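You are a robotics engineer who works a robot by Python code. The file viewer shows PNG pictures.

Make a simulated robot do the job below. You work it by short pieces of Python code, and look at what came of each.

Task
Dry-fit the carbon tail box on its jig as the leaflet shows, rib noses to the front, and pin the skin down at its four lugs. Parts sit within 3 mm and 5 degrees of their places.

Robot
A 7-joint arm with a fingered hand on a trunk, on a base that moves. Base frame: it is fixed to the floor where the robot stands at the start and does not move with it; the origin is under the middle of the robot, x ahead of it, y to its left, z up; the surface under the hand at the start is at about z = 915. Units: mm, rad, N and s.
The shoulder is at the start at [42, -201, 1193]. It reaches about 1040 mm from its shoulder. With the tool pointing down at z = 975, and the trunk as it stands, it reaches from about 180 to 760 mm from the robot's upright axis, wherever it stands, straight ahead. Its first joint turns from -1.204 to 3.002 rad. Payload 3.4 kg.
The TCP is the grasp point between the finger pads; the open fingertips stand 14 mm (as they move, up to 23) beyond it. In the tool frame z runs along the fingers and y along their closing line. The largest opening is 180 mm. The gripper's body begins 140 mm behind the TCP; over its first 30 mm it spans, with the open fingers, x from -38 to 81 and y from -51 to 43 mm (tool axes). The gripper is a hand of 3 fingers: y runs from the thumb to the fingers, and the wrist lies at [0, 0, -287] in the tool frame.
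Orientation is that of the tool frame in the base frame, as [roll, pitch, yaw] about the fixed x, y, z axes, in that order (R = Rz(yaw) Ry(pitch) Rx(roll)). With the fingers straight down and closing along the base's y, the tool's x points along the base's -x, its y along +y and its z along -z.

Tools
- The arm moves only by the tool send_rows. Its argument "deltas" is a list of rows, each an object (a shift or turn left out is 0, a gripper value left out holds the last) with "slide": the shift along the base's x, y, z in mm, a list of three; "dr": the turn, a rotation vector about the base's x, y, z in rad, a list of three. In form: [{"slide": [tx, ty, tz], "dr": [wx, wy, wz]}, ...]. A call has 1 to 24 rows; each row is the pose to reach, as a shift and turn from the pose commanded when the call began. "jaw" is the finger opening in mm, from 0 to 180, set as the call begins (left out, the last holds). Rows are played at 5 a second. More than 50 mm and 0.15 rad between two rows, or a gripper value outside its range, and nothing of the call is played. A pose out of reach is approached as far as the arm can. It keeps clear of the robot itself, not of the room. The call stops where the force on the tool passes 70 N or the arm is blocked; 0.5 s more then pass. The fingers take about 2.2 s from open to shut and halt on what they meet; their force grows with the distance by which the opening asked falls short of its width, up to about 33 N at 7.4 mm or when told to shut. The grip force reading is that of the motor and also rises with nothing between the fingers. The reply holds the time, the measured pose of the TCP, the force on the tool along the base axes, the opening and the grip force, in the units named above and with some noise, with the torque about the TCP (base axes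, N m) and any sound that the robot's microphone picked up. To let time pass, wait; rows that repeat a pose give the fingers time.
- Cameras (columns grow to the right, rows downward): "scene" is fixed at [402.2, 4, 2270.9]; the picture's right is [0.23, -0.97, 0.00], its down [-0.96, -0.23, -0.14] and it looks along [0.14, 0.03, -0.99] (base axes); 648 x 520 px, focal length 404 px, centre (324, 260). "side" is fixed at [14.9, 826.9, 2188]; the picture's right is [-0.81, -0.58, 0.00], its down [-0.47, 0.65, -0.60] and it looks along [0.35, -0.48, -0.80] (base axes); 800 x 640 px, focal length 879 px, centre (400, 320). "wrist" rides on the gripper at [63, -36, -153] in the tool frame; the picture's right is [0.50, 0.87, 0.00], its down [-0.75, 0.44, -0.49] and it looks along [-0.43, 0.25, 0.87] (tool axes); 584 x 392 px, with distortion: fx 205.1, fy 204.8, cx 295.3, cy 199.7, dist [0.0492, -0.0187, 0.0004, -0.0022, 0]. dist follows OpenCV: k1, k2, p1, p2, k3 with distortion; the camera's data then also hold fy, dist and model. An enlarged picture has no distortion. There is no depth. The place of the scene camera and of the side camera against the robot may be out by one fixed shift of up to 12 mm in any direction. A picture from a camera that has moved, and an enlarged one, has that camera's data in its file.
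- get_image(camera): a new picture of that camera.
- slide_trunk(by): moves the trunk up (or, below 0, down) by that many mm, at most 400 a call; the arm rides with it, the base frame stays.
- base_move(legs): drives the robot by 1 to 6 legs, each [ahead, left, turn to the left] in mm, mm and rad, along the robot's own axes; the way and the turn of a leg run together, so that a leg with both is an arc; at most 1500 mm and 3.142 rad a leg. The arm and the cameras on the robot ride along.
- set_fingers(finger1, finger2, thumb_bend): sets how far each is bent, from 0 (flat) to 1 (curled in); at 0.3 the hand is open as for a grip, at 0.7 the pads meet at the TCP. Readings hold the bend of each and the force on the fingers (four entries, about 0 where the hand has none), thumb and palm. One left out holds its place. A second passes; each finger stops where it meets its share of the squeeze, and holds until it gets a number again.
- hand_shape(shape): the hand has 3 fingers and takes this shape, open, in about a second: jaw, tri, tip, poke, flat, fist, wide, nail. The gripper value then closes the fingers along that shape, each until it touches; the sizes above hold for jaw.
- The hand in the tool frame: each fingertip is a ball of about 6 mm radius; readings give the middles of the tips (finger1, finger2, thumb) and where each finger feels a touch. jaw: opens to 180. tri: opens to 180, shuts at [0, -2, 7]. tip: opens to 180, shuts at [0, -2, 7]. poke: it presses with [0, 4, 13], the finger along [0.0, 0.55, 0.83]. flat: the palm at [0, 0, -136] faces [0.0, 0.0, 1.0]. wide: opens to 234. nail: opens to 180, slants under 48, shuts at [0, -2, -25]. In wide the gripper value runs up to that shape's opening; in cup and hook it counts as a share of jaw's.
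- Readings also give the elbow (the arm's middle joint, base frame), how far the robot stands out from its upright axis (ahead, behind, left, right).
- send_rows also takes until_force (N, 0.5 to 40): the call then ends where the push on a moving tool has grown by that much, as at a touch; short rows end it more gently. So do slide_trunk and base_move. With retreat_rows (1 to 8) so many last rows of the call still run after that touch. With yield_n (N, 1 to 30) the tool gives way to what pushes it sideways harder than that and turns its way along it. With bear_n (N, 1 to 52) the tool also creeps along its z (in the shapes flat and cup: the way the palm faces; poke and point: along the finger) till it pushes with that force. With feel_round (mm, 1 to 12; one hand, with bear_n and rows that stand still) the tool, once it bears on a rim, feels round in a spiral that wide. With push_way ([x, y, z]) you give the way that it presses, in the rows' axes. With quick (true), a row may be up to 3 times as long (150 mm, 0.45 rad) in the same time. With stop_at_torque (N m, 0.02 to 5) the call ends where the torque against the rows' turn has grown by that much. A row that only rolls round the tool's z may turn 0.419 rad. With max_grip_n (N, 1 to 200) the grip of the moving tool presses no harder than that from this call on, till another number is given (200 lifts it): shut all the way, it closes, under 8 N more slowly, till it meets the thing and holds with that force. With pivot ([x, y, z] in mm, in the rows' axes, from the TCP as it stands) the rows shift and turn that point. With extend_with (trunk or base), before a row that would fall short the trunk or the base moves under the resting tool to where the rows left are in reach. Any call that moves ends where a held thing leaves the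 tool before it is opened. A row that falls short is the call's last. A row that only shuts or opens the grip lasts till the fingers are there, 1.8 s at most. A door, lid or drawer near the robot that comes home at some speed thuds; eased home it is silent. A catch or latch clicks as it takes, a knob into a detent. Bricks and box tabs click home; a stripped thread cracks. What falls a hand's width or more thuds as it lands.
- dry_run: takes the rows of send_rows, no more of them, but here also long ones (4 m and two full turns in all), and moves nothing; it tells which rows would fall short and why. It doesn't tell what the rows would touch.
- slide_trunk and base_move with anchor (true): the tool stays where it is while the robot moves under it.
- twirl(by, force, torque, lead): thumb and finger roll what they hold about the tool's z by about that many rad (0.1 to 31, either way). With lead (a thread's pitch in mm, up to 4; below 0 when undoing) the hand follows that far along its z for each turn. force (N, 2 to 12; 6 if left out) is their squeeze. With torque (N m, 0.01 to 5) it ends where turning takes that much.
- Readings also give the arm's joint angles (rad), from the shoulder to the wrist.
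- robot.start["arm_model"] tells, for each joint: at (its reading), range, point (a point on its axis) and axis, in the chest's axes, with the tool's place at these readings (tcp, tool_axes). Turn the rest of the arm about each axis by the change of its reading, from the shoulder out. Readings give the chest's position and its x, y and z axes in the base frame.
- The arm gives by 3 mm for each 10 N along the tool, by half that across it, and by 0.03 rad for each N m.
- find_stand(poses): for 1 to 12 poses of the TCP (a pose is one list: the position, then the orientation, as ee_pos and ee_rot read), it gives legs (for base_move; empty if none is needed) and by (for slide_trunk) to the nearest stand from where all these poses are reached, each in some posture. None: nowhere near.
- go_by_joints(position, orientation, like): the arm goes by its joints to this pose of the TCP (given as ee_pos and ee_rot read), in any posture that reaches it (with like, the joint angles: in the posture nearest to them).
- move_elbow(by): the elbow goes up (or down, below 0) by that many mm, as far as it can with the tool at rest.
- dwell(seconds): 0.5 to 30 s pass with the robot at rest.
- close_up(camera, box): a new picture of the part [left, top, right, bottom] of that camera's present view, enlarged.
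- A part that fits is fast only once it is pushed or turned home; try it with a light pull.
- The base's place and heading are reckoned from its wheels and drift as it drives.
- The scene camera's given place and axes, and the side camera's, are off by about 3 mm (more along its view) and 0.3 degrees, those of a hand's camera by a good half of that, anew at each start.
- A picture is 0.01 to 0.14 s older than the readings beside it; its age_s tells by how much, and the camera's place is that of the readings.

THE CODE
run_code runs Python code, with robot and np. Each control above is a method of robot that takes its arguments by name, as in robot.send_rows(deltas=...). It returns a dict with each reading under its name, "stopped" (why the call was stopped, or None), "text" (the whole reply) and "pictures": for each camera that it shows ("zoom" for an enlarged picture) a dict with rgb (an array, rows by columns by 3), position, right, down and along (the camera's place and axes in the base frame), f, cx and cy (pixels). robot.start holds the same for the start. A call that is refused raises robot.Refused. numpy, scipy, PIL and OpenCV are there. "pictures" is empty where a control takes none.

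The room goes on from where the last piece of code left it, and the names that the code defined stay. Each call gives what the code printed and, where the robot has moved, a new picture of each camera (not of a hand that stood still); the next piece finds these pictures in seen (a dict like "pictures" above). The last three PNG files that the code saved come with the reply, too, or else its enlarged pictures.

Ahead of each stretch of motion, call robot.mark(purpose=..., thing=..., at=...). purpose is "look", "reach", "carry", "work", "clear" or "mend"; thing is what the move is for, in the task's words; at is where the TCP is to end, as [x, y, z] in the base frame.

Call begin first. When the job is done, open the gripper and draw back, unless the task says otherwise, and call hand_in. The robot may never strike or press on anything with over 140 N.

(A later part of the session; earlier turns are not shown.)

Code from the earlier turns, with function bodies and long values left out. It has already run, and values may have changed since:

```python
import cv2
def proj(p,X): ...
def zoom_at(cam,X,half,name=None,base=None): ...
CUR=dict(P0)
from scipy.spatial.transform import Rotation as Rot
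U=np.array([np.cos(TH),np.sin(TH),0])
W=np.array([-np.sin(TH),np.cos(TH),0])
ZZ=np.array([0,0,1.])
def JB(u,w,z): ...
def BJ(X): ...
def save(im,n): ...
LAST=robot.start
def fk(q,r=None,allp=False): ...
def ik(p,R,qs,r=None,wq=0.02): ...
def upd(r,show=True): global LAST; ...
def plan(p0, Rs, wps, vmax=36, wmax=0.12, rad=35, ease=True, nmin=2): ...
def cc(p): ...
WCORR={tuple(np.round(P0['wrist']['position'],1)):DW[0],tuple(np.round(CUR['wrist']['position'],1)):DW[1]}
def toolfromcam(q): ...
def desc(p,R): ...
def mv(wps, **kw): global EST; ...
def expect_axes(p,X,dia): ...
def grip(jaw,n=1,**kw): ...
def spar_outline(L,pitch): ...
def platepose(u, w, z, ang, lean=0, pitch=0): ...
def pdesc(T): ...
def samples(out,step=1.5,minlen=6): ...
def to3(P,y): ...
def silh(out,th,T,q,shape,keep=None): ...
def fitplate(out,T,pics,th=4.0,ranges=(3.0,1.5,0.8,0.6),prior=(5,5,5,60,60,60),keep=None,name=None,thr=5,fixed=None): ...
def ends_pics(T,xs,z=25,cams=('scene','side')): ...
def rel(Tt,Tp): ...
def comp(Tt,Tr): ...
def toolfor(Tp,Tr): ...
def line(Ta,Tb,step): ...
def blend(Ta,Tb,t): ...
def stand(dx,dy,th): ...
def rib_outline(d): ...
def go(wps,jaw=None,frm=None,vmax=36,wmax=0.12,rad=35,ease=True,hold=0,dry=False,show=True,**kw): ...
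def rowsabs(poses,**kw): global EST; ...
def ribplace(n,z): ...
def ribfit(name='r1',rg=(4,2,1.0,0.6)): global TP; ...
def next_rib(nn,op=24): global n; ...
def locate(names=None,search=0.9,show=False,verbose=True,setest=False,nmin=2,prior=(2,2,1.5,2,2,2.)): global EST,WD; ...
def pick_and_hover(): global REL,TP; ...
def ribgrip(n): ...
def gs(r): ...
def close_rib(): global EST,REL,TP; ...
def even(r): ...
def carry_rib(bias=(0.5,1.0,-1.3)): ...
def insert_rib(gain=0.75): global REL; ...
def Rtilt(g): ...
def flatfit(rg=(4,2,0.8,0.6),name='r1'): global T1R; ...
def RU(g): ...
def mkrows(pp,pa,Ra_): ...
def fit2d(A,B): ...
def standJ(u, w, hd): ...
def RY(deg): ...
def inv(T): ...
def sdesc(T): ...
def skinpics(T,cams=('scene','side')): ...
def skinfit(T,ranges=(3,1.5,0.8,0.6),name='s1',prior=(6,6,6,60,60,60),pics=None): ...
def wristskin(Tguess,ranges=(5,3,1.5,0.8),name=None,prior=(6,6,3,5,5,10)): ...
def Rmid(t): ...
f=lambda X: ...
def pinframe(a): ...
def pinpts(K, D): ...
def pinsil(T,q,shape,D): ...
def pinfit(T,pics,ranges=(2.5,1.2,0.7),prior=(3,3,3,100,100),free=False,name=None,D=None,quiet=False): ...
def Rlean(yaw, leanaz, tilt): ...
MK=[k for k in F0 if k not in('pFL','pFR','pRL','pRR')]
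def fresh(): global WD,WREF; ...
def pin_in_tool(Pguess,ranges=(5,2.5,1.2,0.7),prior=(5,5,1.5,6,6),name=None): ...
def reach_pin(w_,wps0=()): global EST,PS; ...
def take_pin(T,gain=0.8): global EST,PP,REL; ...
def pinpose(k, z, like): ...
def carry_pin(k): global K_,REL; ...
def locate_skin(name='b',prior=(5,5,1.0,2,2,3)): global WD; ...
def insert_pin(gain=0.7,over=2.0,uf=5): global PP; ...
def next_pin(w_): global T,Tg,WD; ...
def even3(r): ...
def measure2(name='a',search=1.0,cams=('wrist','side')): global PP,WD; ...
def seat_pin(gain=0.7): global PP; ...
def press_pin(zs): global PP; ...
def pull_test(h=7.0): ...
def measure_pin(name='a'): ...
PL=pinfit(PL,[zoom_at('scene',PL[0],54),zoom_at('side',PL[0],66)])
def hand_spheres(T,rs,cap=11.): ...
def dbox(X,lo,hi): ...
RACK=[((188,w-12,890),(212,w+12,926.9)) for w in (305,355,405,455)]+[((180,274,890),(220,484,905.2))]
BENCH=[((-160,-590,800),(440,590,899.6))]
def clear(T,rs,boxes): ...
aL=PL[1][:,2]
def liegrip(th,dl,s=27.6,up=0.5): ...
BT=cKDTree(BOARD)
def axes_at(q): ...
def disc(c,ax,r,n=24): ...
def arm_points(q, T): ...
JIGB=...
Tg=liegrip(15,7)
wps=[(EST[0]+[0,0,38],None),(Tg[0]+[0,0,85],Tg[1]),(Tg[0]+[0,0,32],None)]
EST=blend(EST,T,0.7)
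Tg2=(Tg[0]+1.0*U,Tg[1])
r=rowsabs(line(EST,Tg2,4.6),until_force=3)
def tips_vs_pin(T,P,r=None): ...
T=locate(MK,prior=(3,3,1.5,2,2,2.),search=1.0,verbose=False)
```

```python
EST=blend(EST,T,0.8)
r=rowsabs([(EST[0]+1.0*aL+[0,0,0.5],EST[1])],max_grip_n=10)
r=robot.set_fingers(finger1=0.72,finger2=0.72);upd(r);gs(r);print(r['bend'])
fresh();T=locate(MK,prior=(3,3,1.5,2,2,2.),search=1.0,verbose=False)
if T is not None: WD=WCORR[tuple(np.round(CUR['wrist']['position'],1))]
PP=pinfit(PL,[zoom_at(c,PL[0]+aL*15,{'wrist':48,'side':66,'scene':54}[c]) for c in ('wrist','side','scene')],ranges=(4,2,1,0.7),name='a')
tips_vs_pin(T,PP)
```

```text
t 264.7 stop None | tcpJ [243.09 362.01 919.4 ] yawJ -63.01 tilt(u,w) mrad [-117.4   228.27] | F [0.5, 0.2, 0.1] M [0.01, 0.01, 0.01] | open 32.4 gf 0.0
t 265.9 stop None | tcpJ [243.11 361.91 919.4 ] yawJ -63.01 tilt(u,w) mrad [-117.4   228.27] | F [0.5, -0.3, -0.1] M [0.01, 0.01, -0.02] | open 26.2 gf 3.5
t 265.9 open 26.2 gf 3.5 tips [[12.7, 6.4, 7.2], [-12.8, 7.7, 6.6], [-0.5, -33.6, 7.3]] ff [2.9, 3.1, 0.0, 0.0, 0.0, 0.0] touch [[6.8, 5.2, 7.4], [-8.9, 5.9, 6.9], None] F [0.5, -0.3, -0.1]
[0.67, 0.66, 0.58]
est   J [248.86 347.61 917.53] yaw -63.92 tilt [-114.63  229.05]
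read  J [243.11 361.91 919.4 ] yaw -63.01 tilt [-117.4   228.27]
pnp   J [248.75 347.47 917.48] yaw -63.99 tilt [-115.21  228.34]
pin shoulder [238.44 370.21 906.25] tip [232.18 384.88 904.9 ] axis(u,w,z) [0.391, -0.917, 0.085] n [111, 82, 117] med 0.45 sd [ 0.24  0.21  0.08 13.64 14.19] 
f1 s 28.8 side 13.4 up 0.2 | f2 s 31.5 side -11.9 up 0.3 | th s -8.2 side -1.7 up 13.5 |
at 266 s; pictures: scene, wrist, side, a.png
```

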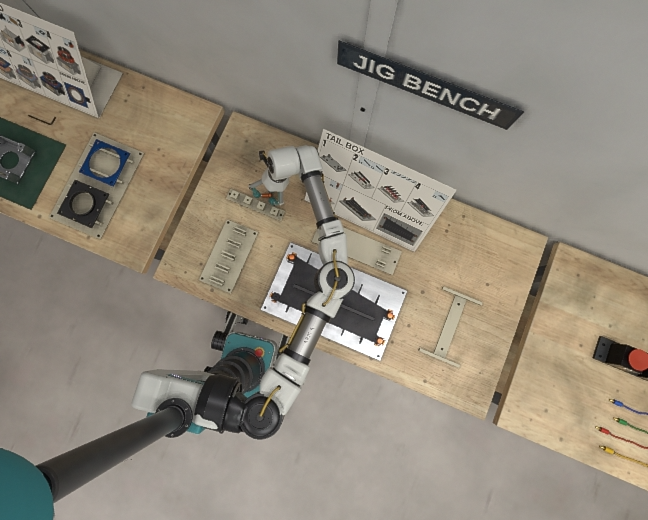

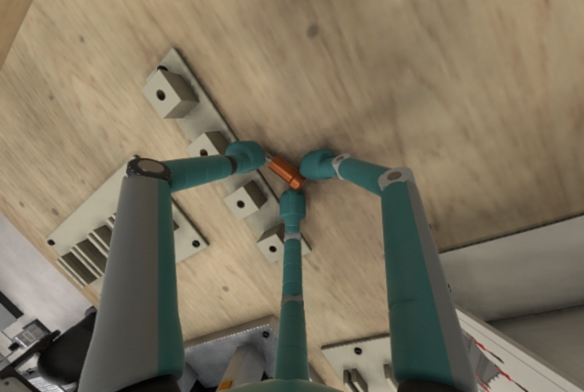

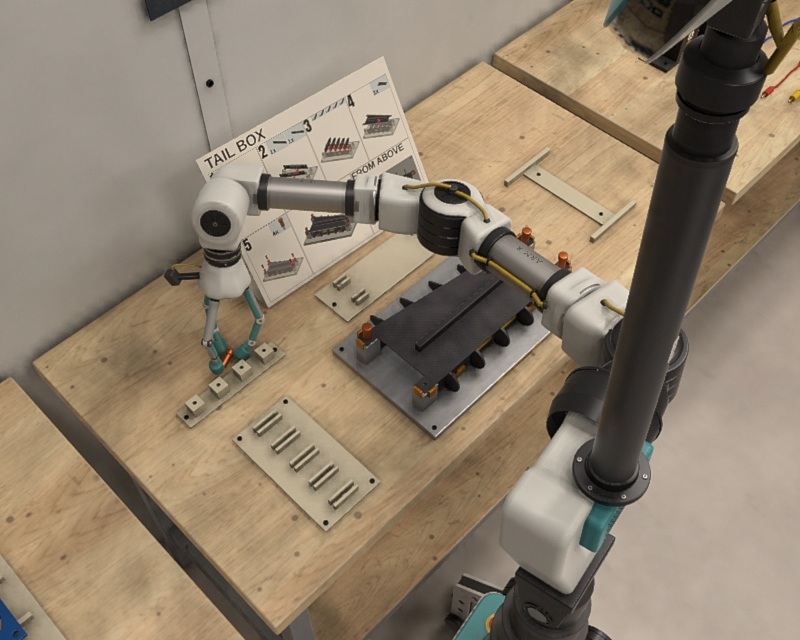

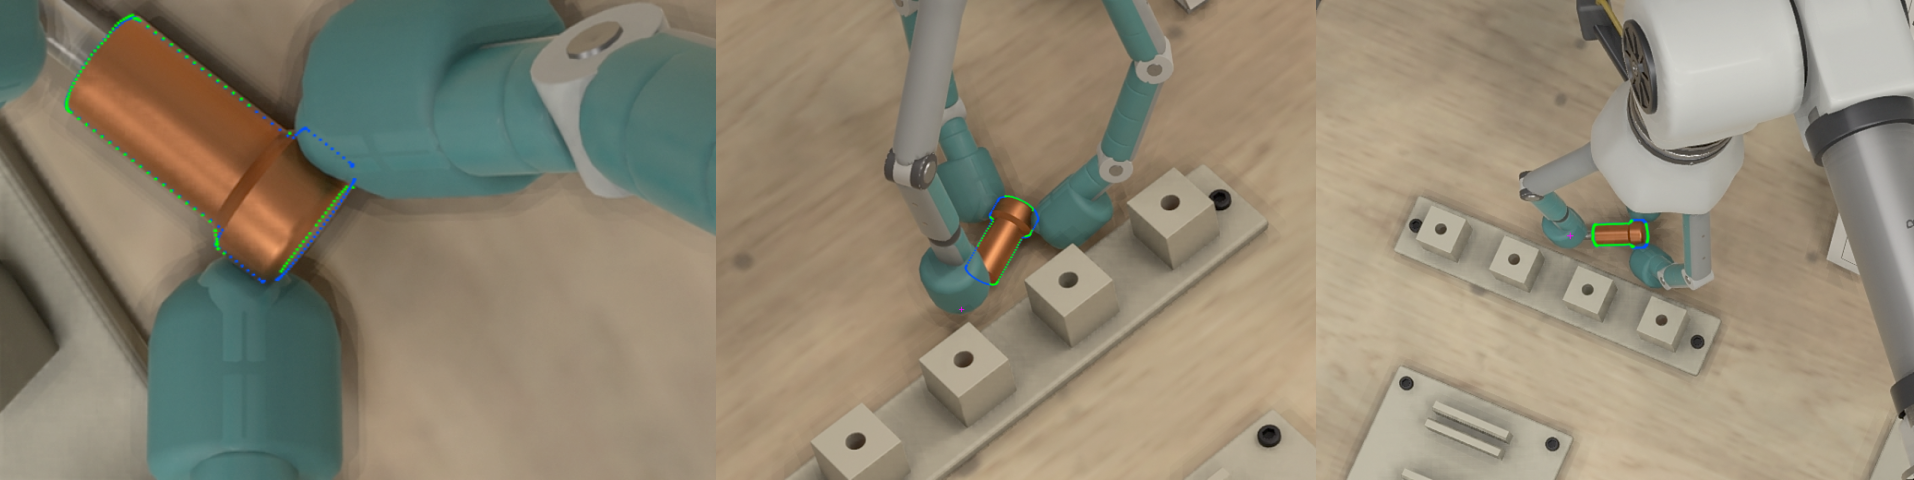

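```python
EST=blend(EST,T,0.8);REL=rel(EST,PP)
a=PP[1][:,2];az=np.degrees(np.arctan2(a@W,a@U))%360;Hc=PP[0]+27.6*a
Rz_=Rot.from_rotvec([0,0,np.radians(203-az)]).as_matrix();Hn=JB(305,348,Hc[2])
Td=(Hn+Rz_@(EST[0]-Hc),Rz_@EST[1])
wps=[(EST[0]+[0,0,20]+3*U,blend(EST,Td,0.03)[1]),(Td[0]+[0,0,20],blend(EST,Td,0.98)[1]),(Td[0]+[0,0,0.4],Td[1])]
pts=plan(*EST,wps,vmax=12,wmax=0.11,rad=10);print(len(pts));q=np.array(LAST['joint angles'])
for T_ in pts:
    q,e=ik(*T_,q);print(BJ(T_[0]).round(),min(clear(T_,(14.6,14.6,33),RACK).values()),'board %.0f'%BT.query([BJ(x) for x in arm_points(q,T_)])[0].min(),q.round(2))
```

```text
19
[249. 347. 922.] 7.7 board 39 [ 1.54  0.35 -1.42  0.88 -1.46  1.54 -1.32]
[251. 347. 931.] 11.7 board 43 [ 1.55  0.35 -1.42  0.89 -1.46  1.55 -1.29]
[254. 348. 937.] 16.2 board 48 [ 1.56  0.36 -1.42  0.9  -1.46  1.54 -1.22]
[258. 348. 937.] 16.9 board 50 [ 1.56  0.37 -1.42  0.92 -1.47  1.52 -1.11]
[262. 348. 937.] 17.6 board 54 [ 1.56  0.38 -1.42  0.95 -1.48  1.49 -0.99]
[266. 348. 937.] 19.1 board 57 [ 1.56  0.39 -1.42  0.97 -1.5   1.47 -0.87]
[270. 348. 937.] 21.4 board 60 [ 1.56  0.4  -1.42  0.99 -1.51  1.45 -0.75]
[274. 348. 937.] 23.3 board 64 [ 1.57  0.41 -1.43  1.01 -1.53  1.43 -0.63]
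[278. 348. 937.] 23.9 board 68 [ 1.57  0.41 -1.44  1.02 -1.55  1.41 -0.5 ]
[282. 348. 937.] 25.7 board 71 [ 1.58  0.41 -1.44  1.04 -1.57  1.4  -0.38]
[286. 348. 937.] 28.6 board 75 [ 1.58  0.41 -1.45  1.05 -1.59  1.39 -0.26]
[290. 348. 937.] 31.9 board 74 [ 1.59  0.4  -1.46  1.05 -1.61  1.38 -0.14]
[294. 348. 937.] 35.4 board 70 [ 1.6   0.4  -1.47  1.05 -1.64  1.37 -0.02]
[298. 348. 937.] 39.6 board 67 [ 1.61  0.39 -1.48  1.05 -1.66  1.37  0.1 ]
[302. 348. 937.] 44.4 board 65 [ 1.61  0.38 -1.49  1.04 -1.68  1.38  0.22]
[306. 348. 936.] 48.6 board 64 [ 1.62  0.36 -1.49  1.03 -1.7   1.38  0.32]
[308. 348. 929.] 47.6 board 61 [ 1.61  0.35 -1.5   1.03 -1.71  1.37  0.38]
[308. 348. 922.] 44.5 board 59 [ 1.6   0.35 -1.51  1.03 -1.72  1.36  0.39]
[308. 348. 918.] 42.8 board 58 [ 1.6   0.35 -1.51  1.03 -1.72  1.36  0.4 ]
at 266 s; pictures: none, as the robot has not moved
```

```python
robot.mark(purpose='carry',thing='pin',at=[float(v) for v in Td[0]])
pts=plan(*EST,wps[:2]+[(Td[0]+[0,0,7],Td[1])],vmax=12,wmax=0.125,rad=10);print(len(pts))
r=rowsabs(pts);gs(r)
fresh();T=locate(MK,prior=(3,3,1.5,2,2,2.),search=1.1,verbose=False)
if T is not None: WD=WCORR[tuple(np.round(CUR['wrist']['position'],1))]
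G=comp(T if T is not None else EST,REL)
PP=pinfit(G,[zoom_at(c,G[0]+G[1][:,2]*15,{'wrist':56,'side':66,'scene':54}[c]) for c in ('wrist','side','scene')],ranges=(5,3,2,1,0.7),name='a')
tips_vs_pin(T if T is not None else EST,PP)
```

```text
17
t 269.7 stop None | tcpJ [302.89 364.2  925.2 ] yawJ -153.13 tilt(u,w) mrad [230.69 116.91] | F [-0.3, 0.0, -1.1] M [-0.01, 0.02, -0.01] | open 26.3 gf 3.0
t 269.7 open 26.3 gf 3.0 tips [[12.7, 6.4, 7.2], [-13.2, 6.7, 7.3], [-0.5, -33.6, 7.3]] ff [3.0, 3.0, 0.0, 0.1, 0.0, 0.0] touch [[8.0, 5.5, 6.9], [-8.8, 6.3, 6.9], None] F [-0.3, 0.0, -1.1]
est   J [307.58 348.45 924.49] yaw -154.06 tilt [228.67 114.73]
read  J [302.89 364.2  925.2 ] yaw -153.13 tilt [230.69 116.91]
pnp   J [309.05 347.83 925.08] yaw -153.94 tilt [233.14 111.69]
pin shoulder [331.65 358.06 910.42] tip [346.17 364.17 907.62] axis(u,w,z) [-0.907, -0.382, 0.175] n [116, 79, 0] med 0.71 sd [ 0.27  0.38  0.11 18.34 14.9 ] 
f1 s 29.0 side 13.6 up 1.0 | f2 s 30.7 side -12.2 up 0.5 | th s -6.5 side -1.8 up 17.7 |
at 270 s; pictures: scene, wrist, side, a.png
```

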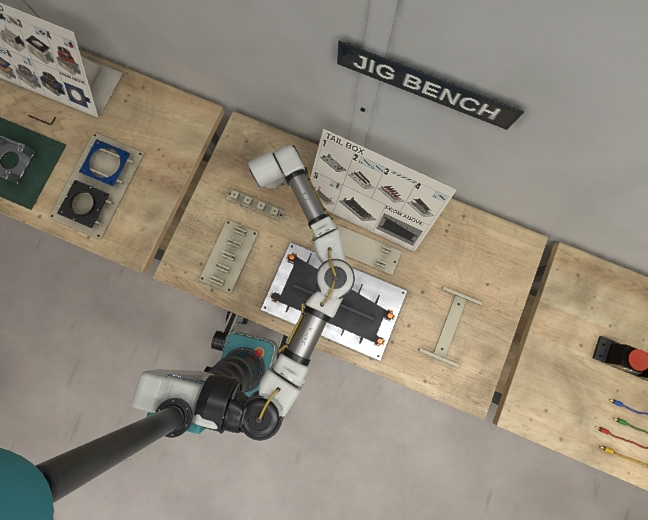

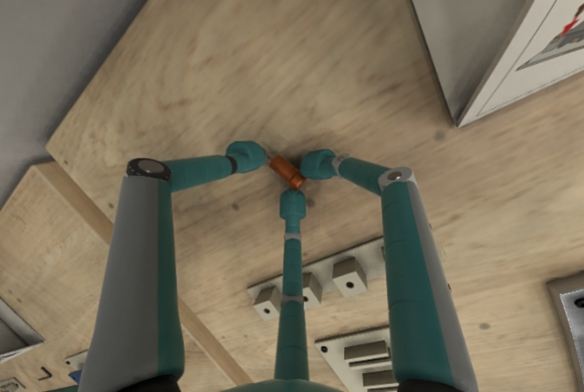

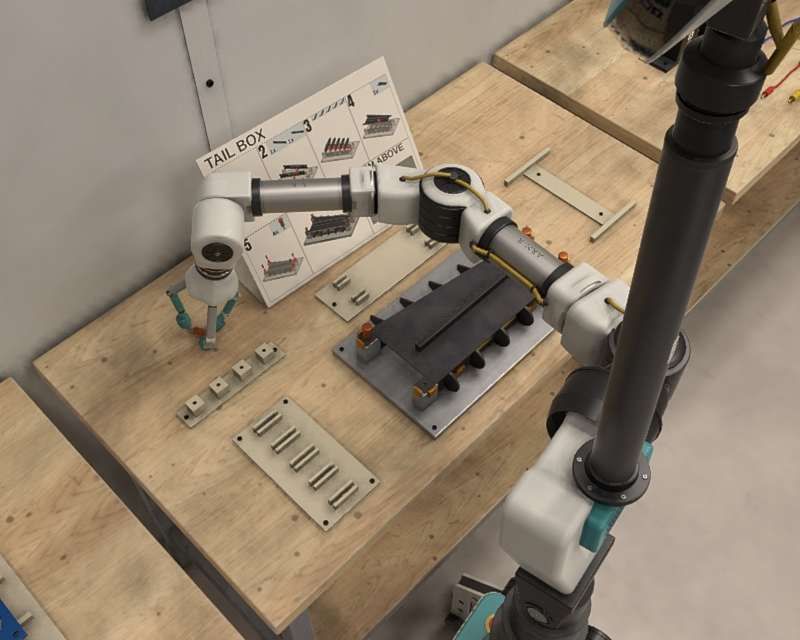

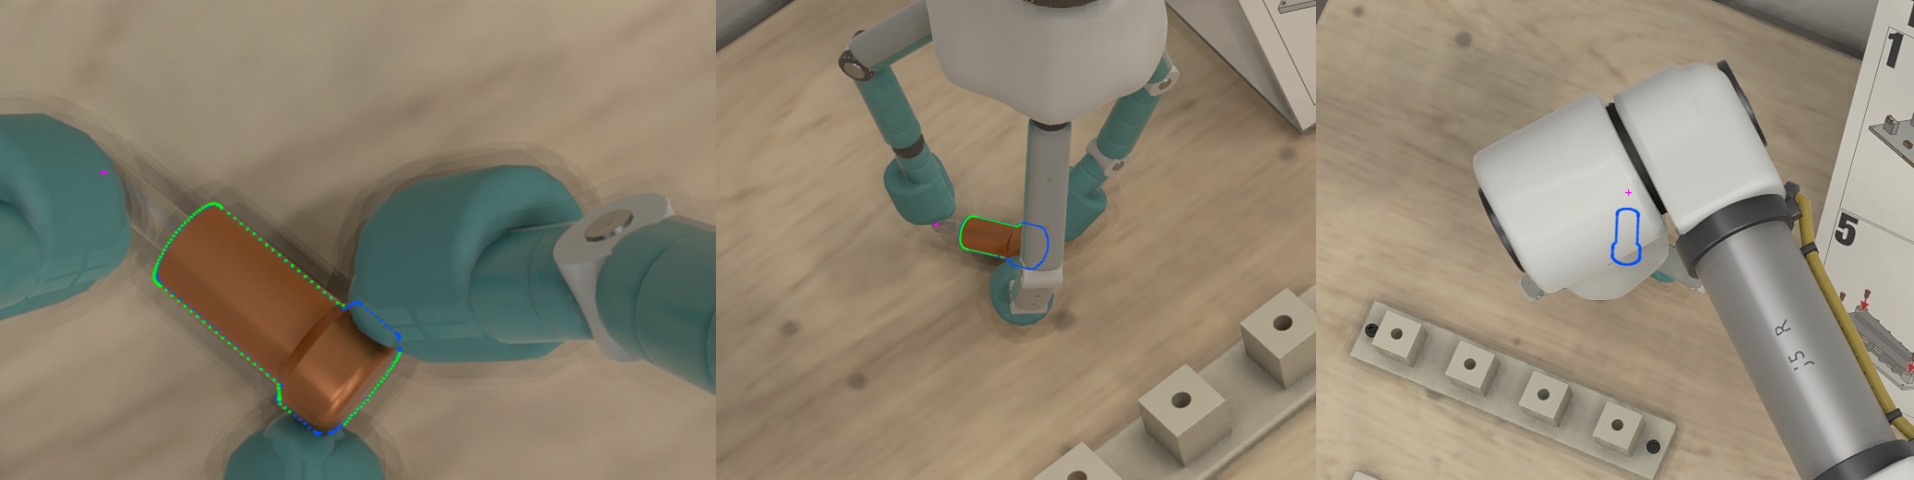

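```python
EST=blend(EST,T,0.7)
a=PP[1][:,2];Hc=PP[0]+27.6*a;dz=Hc[2]-908.3;print(dz)
r=rowsabs([(EST[0]-[0,0,dz*t],EST[1]) for t in (0.4,0.75,1.0)],until_force=3)
r=robot.set_fingers(finger1=0.638,finger2=0.638);upd(r);gs(r)
fresh();T=locate(MK,prior=(3,3,1.5,2,2,2.),search=1.0,verbose=False)
if T is not None: WD=WCORR[tuple(np.round(CUR['wrist']['position'],1))]
ah=a*[1,1,0];ah/=np.linalg.norm(ah);a0=ah*0.9968+ZZ*0.08;Hc[2]=908.45
G=(Hc-27.6*a0,pinframe(a0))
PL=pinfit(G,[zoom_at(c,G[0]+a0*15,{'wrist':56,'side':66}[c]) for c in ('wrist','side')],ranges=(4,2,1,0.7),name='a')
tips_vs_pin(T if T is not None else EST,PL)
```

```text
6.9480758900350565
t 270.8 stop None | tcpJ [301.85 364.34 919.4 ] yawJ -153.07 tilt(u,w) mrad [228.85 116.26] | F [-0.3, 0.2, 0.3] M [0.0, -0.01, 0.04] | open 26.3 gf 3.1
t 271.8 stop None | tcpJ [301.77 364.22 919.1 ] yawJ -153.07 tilt(u,w) mrad [228.85 116.26] | F [-0.3, -0.3, 0.5] M [0.01, 0.01, 0.03] | open 33.1 gf 0.1
t 271.8 open 33.1 gf 0.1 tips [[18.7, 10.2, 6.5], [-20.4, 10.2, 7.0], [-0.5, -33.6, 7.3]] ff [0.0, 0.0, 0.0, 0.0, 0.0, 0.0] touch None F [-0.3, -0.3, 0.5]
est   J [308.61 348.02 917.95] yaw -153.98 tilt [231.8 112.6]
read  J [301.77 364.22 919.1 ] yaw -153.07 tilt [228.85 116.26]
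pnp   J [308.17 347.52 917.89] yaw -153.87 tilt [232.96 110.73]
pin shoulder [331.18 357.81 905.94] tip [345.87 364.03 904.76] axis(u,w,z) [-0.918, -0.389, 0.074] n [160, 96] med 0.89 sd [ 0.25  0.15  0.09 12.06 15.27] 
f1 s 32.5 side 19.7 up 0.7 | f2 s 34.4 side -19.4 up -0.0 | th s -8.0 side -1.9 up 14.2 |
at 272 s; pictures: scene, wrist, side, a.png
```

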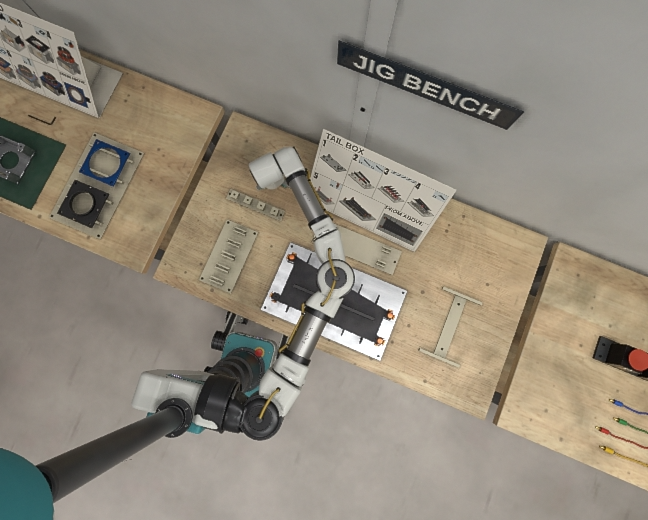

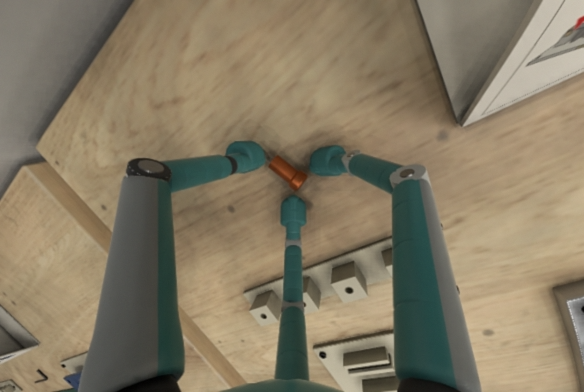

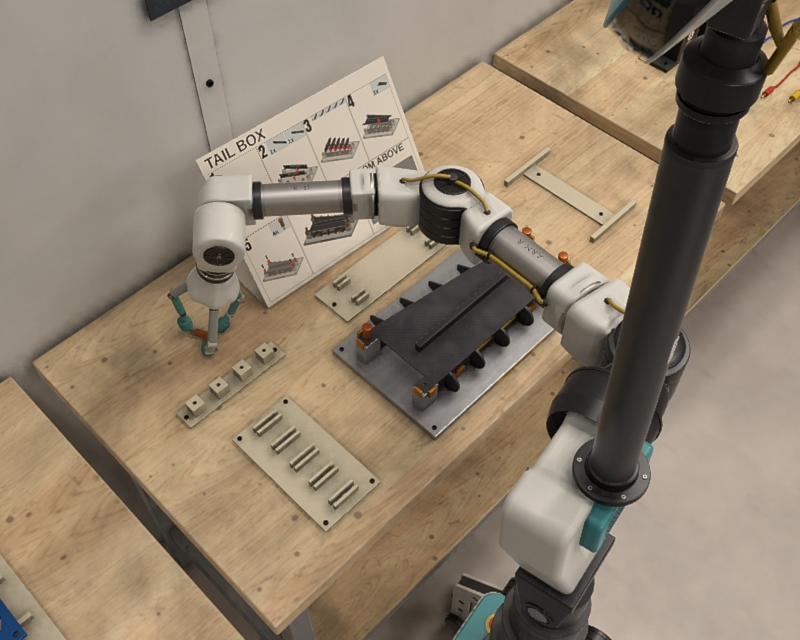

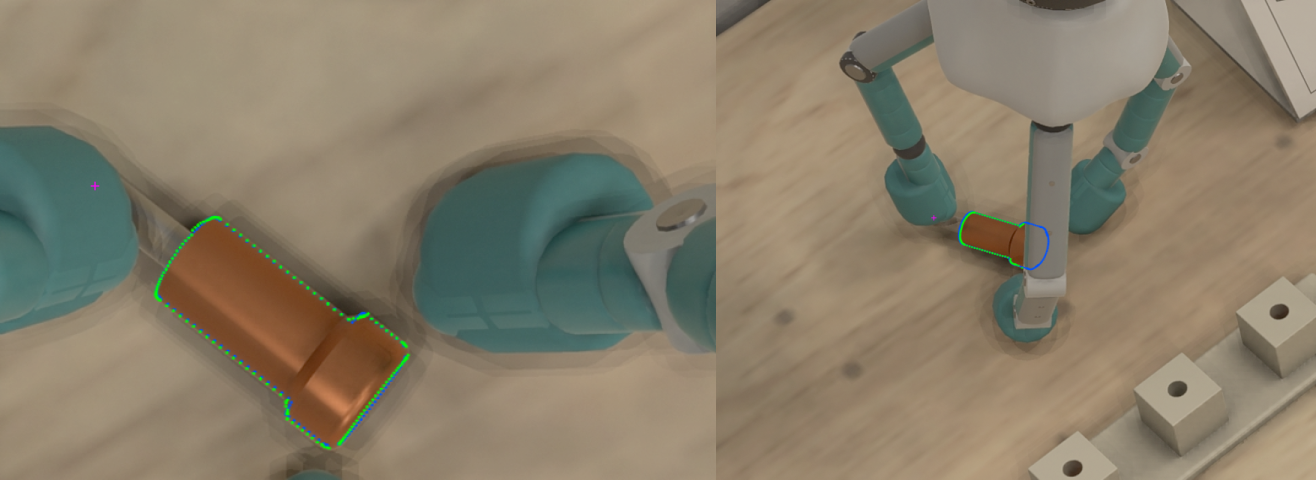

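```python
EST=blend(EST,T,0.7)
aL=PL[1][:,2];azL=np.degrees(np.arctan2(aL@W,aL@U))%360;print(azL)
Tg=liegrip(45,0,s=26.3,up=2.0)
print(clear(Tg,(22,22,33),RACK),clear(Tg,(22,22,33),BENCH))
robot.mark(purpose='reach',thing='pin',at=[float(v) for v in Tg[0]])
pv=np.array([0,10.3,7.]);C0=EST[0]+EST[1]@pv;C1=Tg[0]+Tg[1]@pv
rows=[]
for t,h in ((0.06,1.5),(0.22,3),(0.42,4),(0.62,4.5),(0.8,4.5),(0.94,4),(1,3.5)):
    R=blend(EST,Tg,t)[1];rows.append((C0+(C1-C0)*t+[0,0,h]-R@pv,R))
r=rowsabs(rows,max_grip_n=22);gs(r);print(r['joint angles'],BJ(np.array(r['elbow'])))
fresh();T=locate(MK,prior=(3,3,2.5,3,3,3.),search=1.2,show=True)
Pw=pinfit(PL,[zoom_at('wrist',PL[0]+aL*15,56)],prior=(3,3,3,5,5),ranges=(4,2,1,0.7),name='a')
tips_vs_pin(toolfromcam(cc(CUR['wrist'])),Pw)
if T is not None: tips_vs_pin(T,PL)
```

```text
202.9355222180405
{'ball': 71.3, 'cap': 55.7, 'link': 11.0} {'ball': 1.8, 'cap': -2.5, 'link': 3.1}
t 273.7 stop None | tcpJ [301.29 364.05 924.7 ] yawJ -156.45 tilt(u,w) mrad [647.2  285.19] | F [-0.1, -0.2, 0.0] M [0.0, -0.02, -0.02] | open 33.6 gf 0.0
t 273.7 open 33.6 gf 0.0 tips [[18.9, 11.1, 7.3], [-20.4, 10.2, 7.0], [-0.5, -33.6, 7.3]] ff [0.0, 0.0, 0.0, 0.0, 0.0, 0.0] touch None F [-0.1, -0.2, 0.0]
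[1.613, 0.574, -1.616, 1.637, -2.251, 1.023, 1.03] [  13.53  -55.4  1194.9 ]
locate: too few marks ['prH']
pin shoulder [329.79 357.24 907.56] tip [344.46 363.48 906.18] axis(u,w,z) [-0.917, -0.39, 0.087] n [159] med 0.31 sd [ 0.79  0.16  0.46  5.48 16.6 ] 
f1 s 27.2 side 17.9 up 1.1 | f2 s 26.7 side -21.4 up 2.0 | th s -1.6 side -1.4 up 35.4 |
at 274 s; pictures: scene, wrist, side, feat.png, a.png
```

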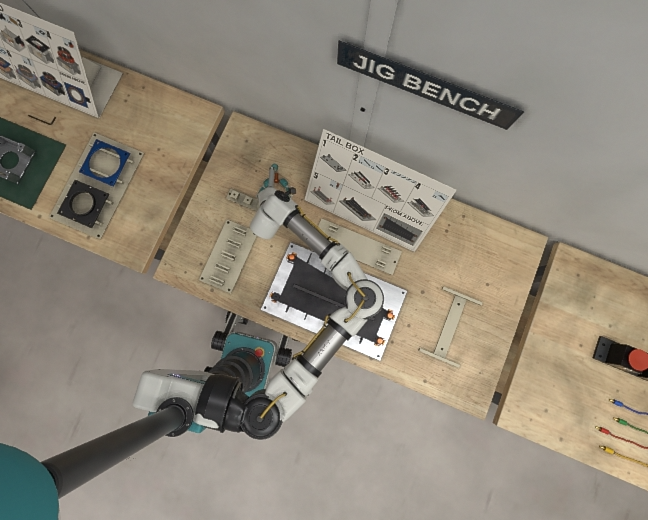

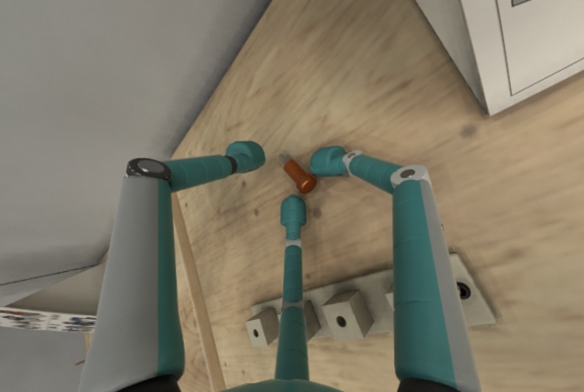

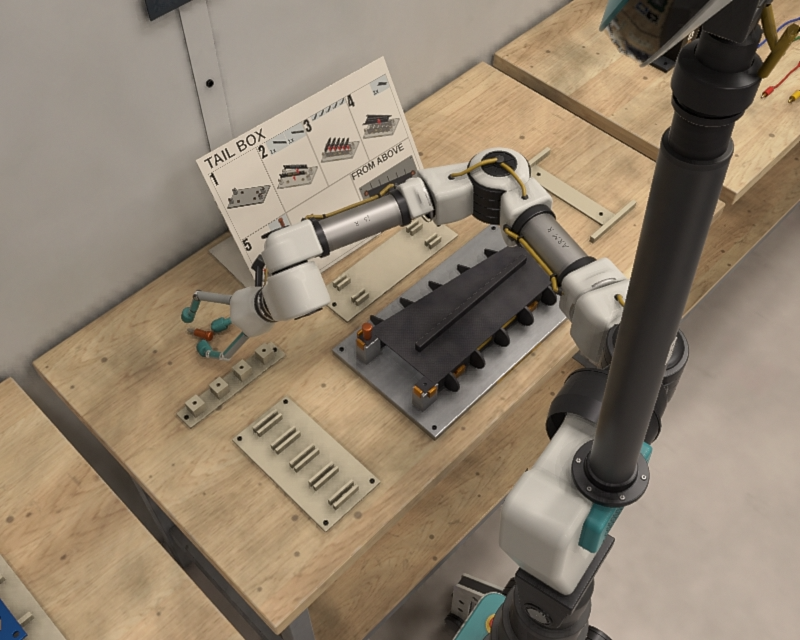

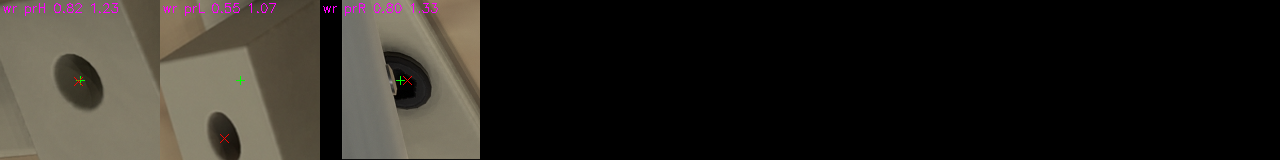

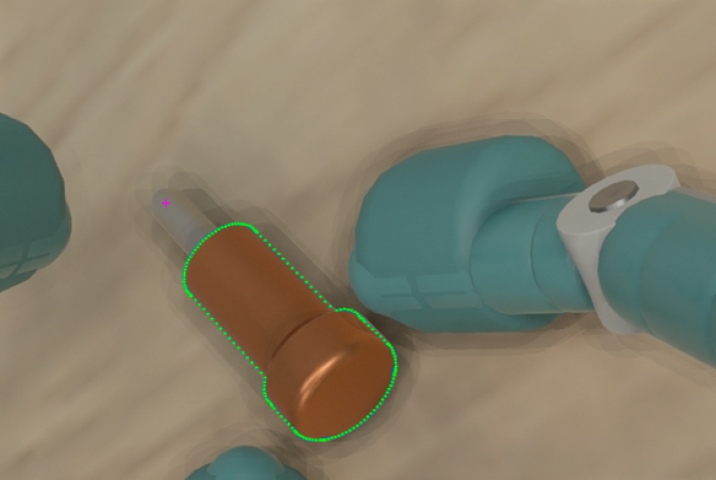

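```python
Tw=toolfromcam(cc(CUR['wrist']));tips_vs_pin(Tw,PL);print(desc(*Tw),desc(*EST))
EST=blend(EST,Tw,0.6)
r=rowsabs([blend(EST,Tg,t) for t in (0.4,0.75,1)],until_force=2.5);gs(r)
fresh();Tw=toolfromcam(cc(CUR['wrist']))
pics=[zoom_at(c,PL[0]+aL*15,{'wrist':56,'side':66,'scene':54}[c]) for c in ('wrist','side','scene')]
PP=pinfit(PL,pics[1:],ranges=(2,1,0.7));tips_vs_pin(Tw,PP)
Pw=pinfit(PP,pics[:1],prior=(3,3,3,5,5),ranges=(3,2,1,0.7));tips_vs_pin(Tw,Pw)
ims=[]
for p in pics:
    im=p['rgb'].copy();q=cc(p)
    for t in LAST['fingertips']:
        X=Tw[0]+Tw[1]@np.array(t);u,v=proj(q,X)[0];cv2.circle(im,(int(u),int(v)),int(6*p['f']/((X-q['position'])@q['along'])),(255,0,0),1)
    ims.append(cv2.resize(im,(int(im.shape[1]*480/im.shape[0]),480)))
save(np.hstack(ims),'a')
```

```text
f1 s 28.7 side 18.0 up 2.9 | f2 s 28.3 side -21.3 up 3.8 | th s -0.4 side -1.4 up 36.8 | 
J [307.09 348.64 924.01] yaw -157.17 tilt [652.51 275.73] J [307.35 347.73 923.63] yaw -157.06 tilt [651.21 275.56]
t 274.8 stop None | tcpJ [301.6  363.99 921.5 ] yawJ -156.39 tilt(u,w) mrad [645.62 285.27] | F [-0.8, 0.3, 0.8] M [0.02, -0.01, -0.02] | open 33.6 gf 0.2
t 274.8 open 33.6 gf 0.2 tips [[18.9, 11.1, 7.3], [-20.4, 10.2, 7.0], [-0.5, -33.6, 7.3]] ff [0.0, 0.0, 0.1, 0.0, 0.0, 0.0] touch None F [-0.8, 0.3, 0.8]
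pin shoulder [330.42 357.57 905.94] tip [345.11 363.76 904.64] axis(u,w,z) [-0.918, -0.387, 0.082] n [162, 177] med 0.42 sd [ 0.17  0.28  0.16 15.71  9.3 ] 
f1 s 28.9 side 19.3 up -0.3 | f2 s 28.6 side -20.0 up 0.5 | th s 0.0 side -0.1 up 33.8 | 
pin shoulder [328.62 355.79 908.49] tip [343.31 362.   907.17] axis(u,w,z) [-0.918, -0.388, 0.082] n [160] med 0.34 sd [0.59 0.12 0.39 3.67 8.18] 
f1 s 26.4 side 18.4 up -2.7 | f2 s 26.0 side -20.9 up -1.8 | th s -2.5 side -1.0 up 31.4 |
at 275 s; pictures: scene, wrist, side, a.png
```

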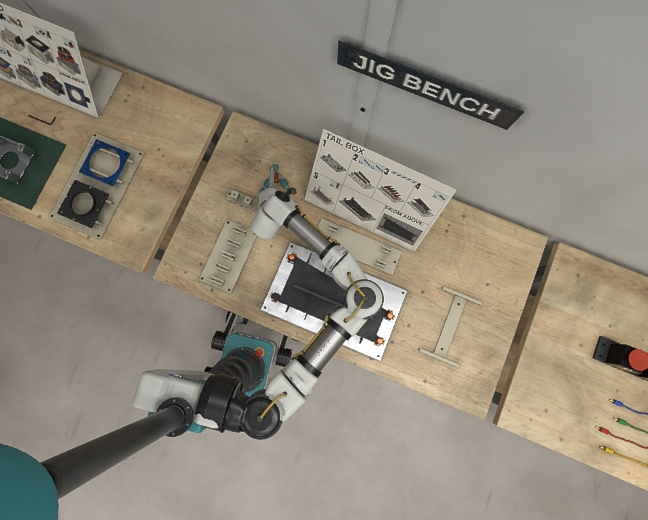

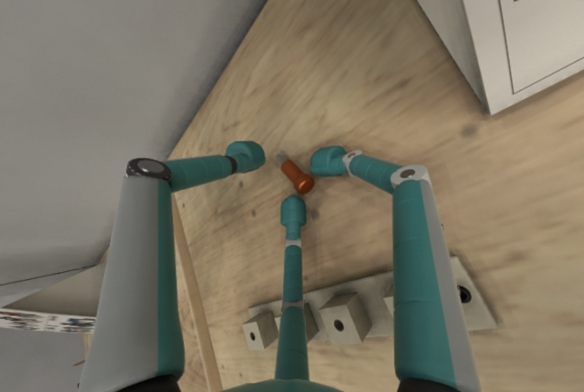

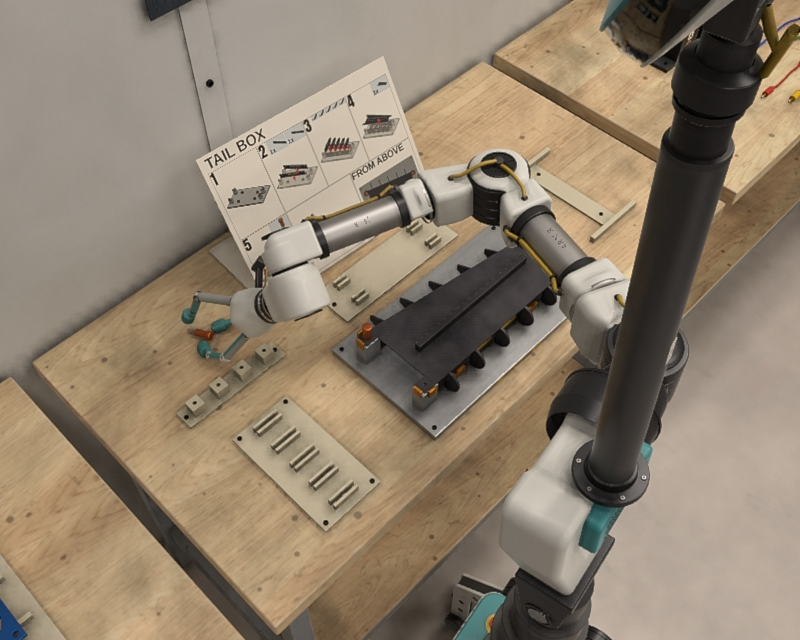

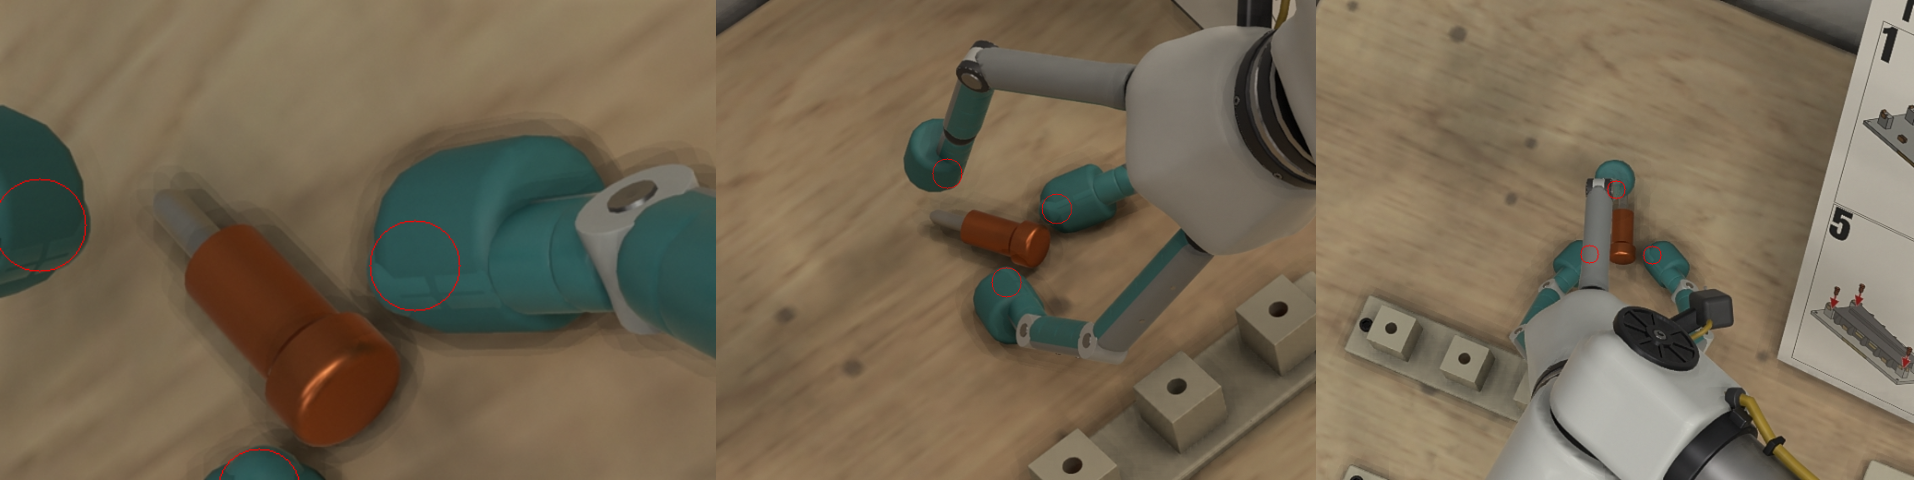

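```python
r=rowsabs([(EST[0]-[0,0,1.3],EST[1])],until_force=2.5)
r=robot.set_fingers(finger1=0.72,finger2=0.72,thumb_bend=0.66);upd(r);gs(r);print(r['bend'])
fresh();Tw=toolfromcam(cc(CUR['wrist']))
pics=[zoom_at(c,PL[0]+aL*15,{'wrist':56,'side':66,'scene':54}[c]) for c in ('wrist','side','scene')]
PP=pinfit(PL,pics,ranges=(4,2,1,0.7),name='a');tips_vs_pin(Tw,PP)
```

```text
t 275.4 stop None | tcpJ [301.84 362.51 919.6 ] yawJ -156.33 tilt(u,w) mrad [648.49 285.75] | F [-0.3, 0.3, 0.8] M [-0.03, 0.03, -0.01] | open 33.4 gf 0.1
t 276.5 stop None | tcpJ [301.85 362.41 919.1 ] yawJ -156.39 tilt(u,w) mrad [646.34 287.13] | F [-0.8, -0.3, -0.3] M [-0.01, 0.0, 0.0] | open 11.7 gf 4.5
t 276.5 open 11.7 gf 4.5 tips [[15.8, 5.7, 8.1], [-9.5, 2.5, 6.2], [0.0, -15.0, 7.9]] ff [4.9, 4.6, 0.0, 0.0, 0.0, 0.1] touch [[12.0, 4.3, 8.1], [-5.4, 3.4, 7.9], None] F [-0.8, -0.3, -0.3]
[0.65, 0.69, 0.66]
pin shoulder [334.18 356.06 907.07] tip [348.65 362.41 904.53] axis(u,w,z) [-0.904, -0.397, 0.159] n [87, 72, 85] med 0.81 sd [ 0.2   0.14  0.16  8.99 13.2 ] 
f1 s 28.2 side 12.9 up 0.2 | f2 s 27.5 side -12.4 up 4.0 | th s 16.0 side -2.7 up 17.1 |
at 277 s; pictures: scene, wrist, side, a.png
```

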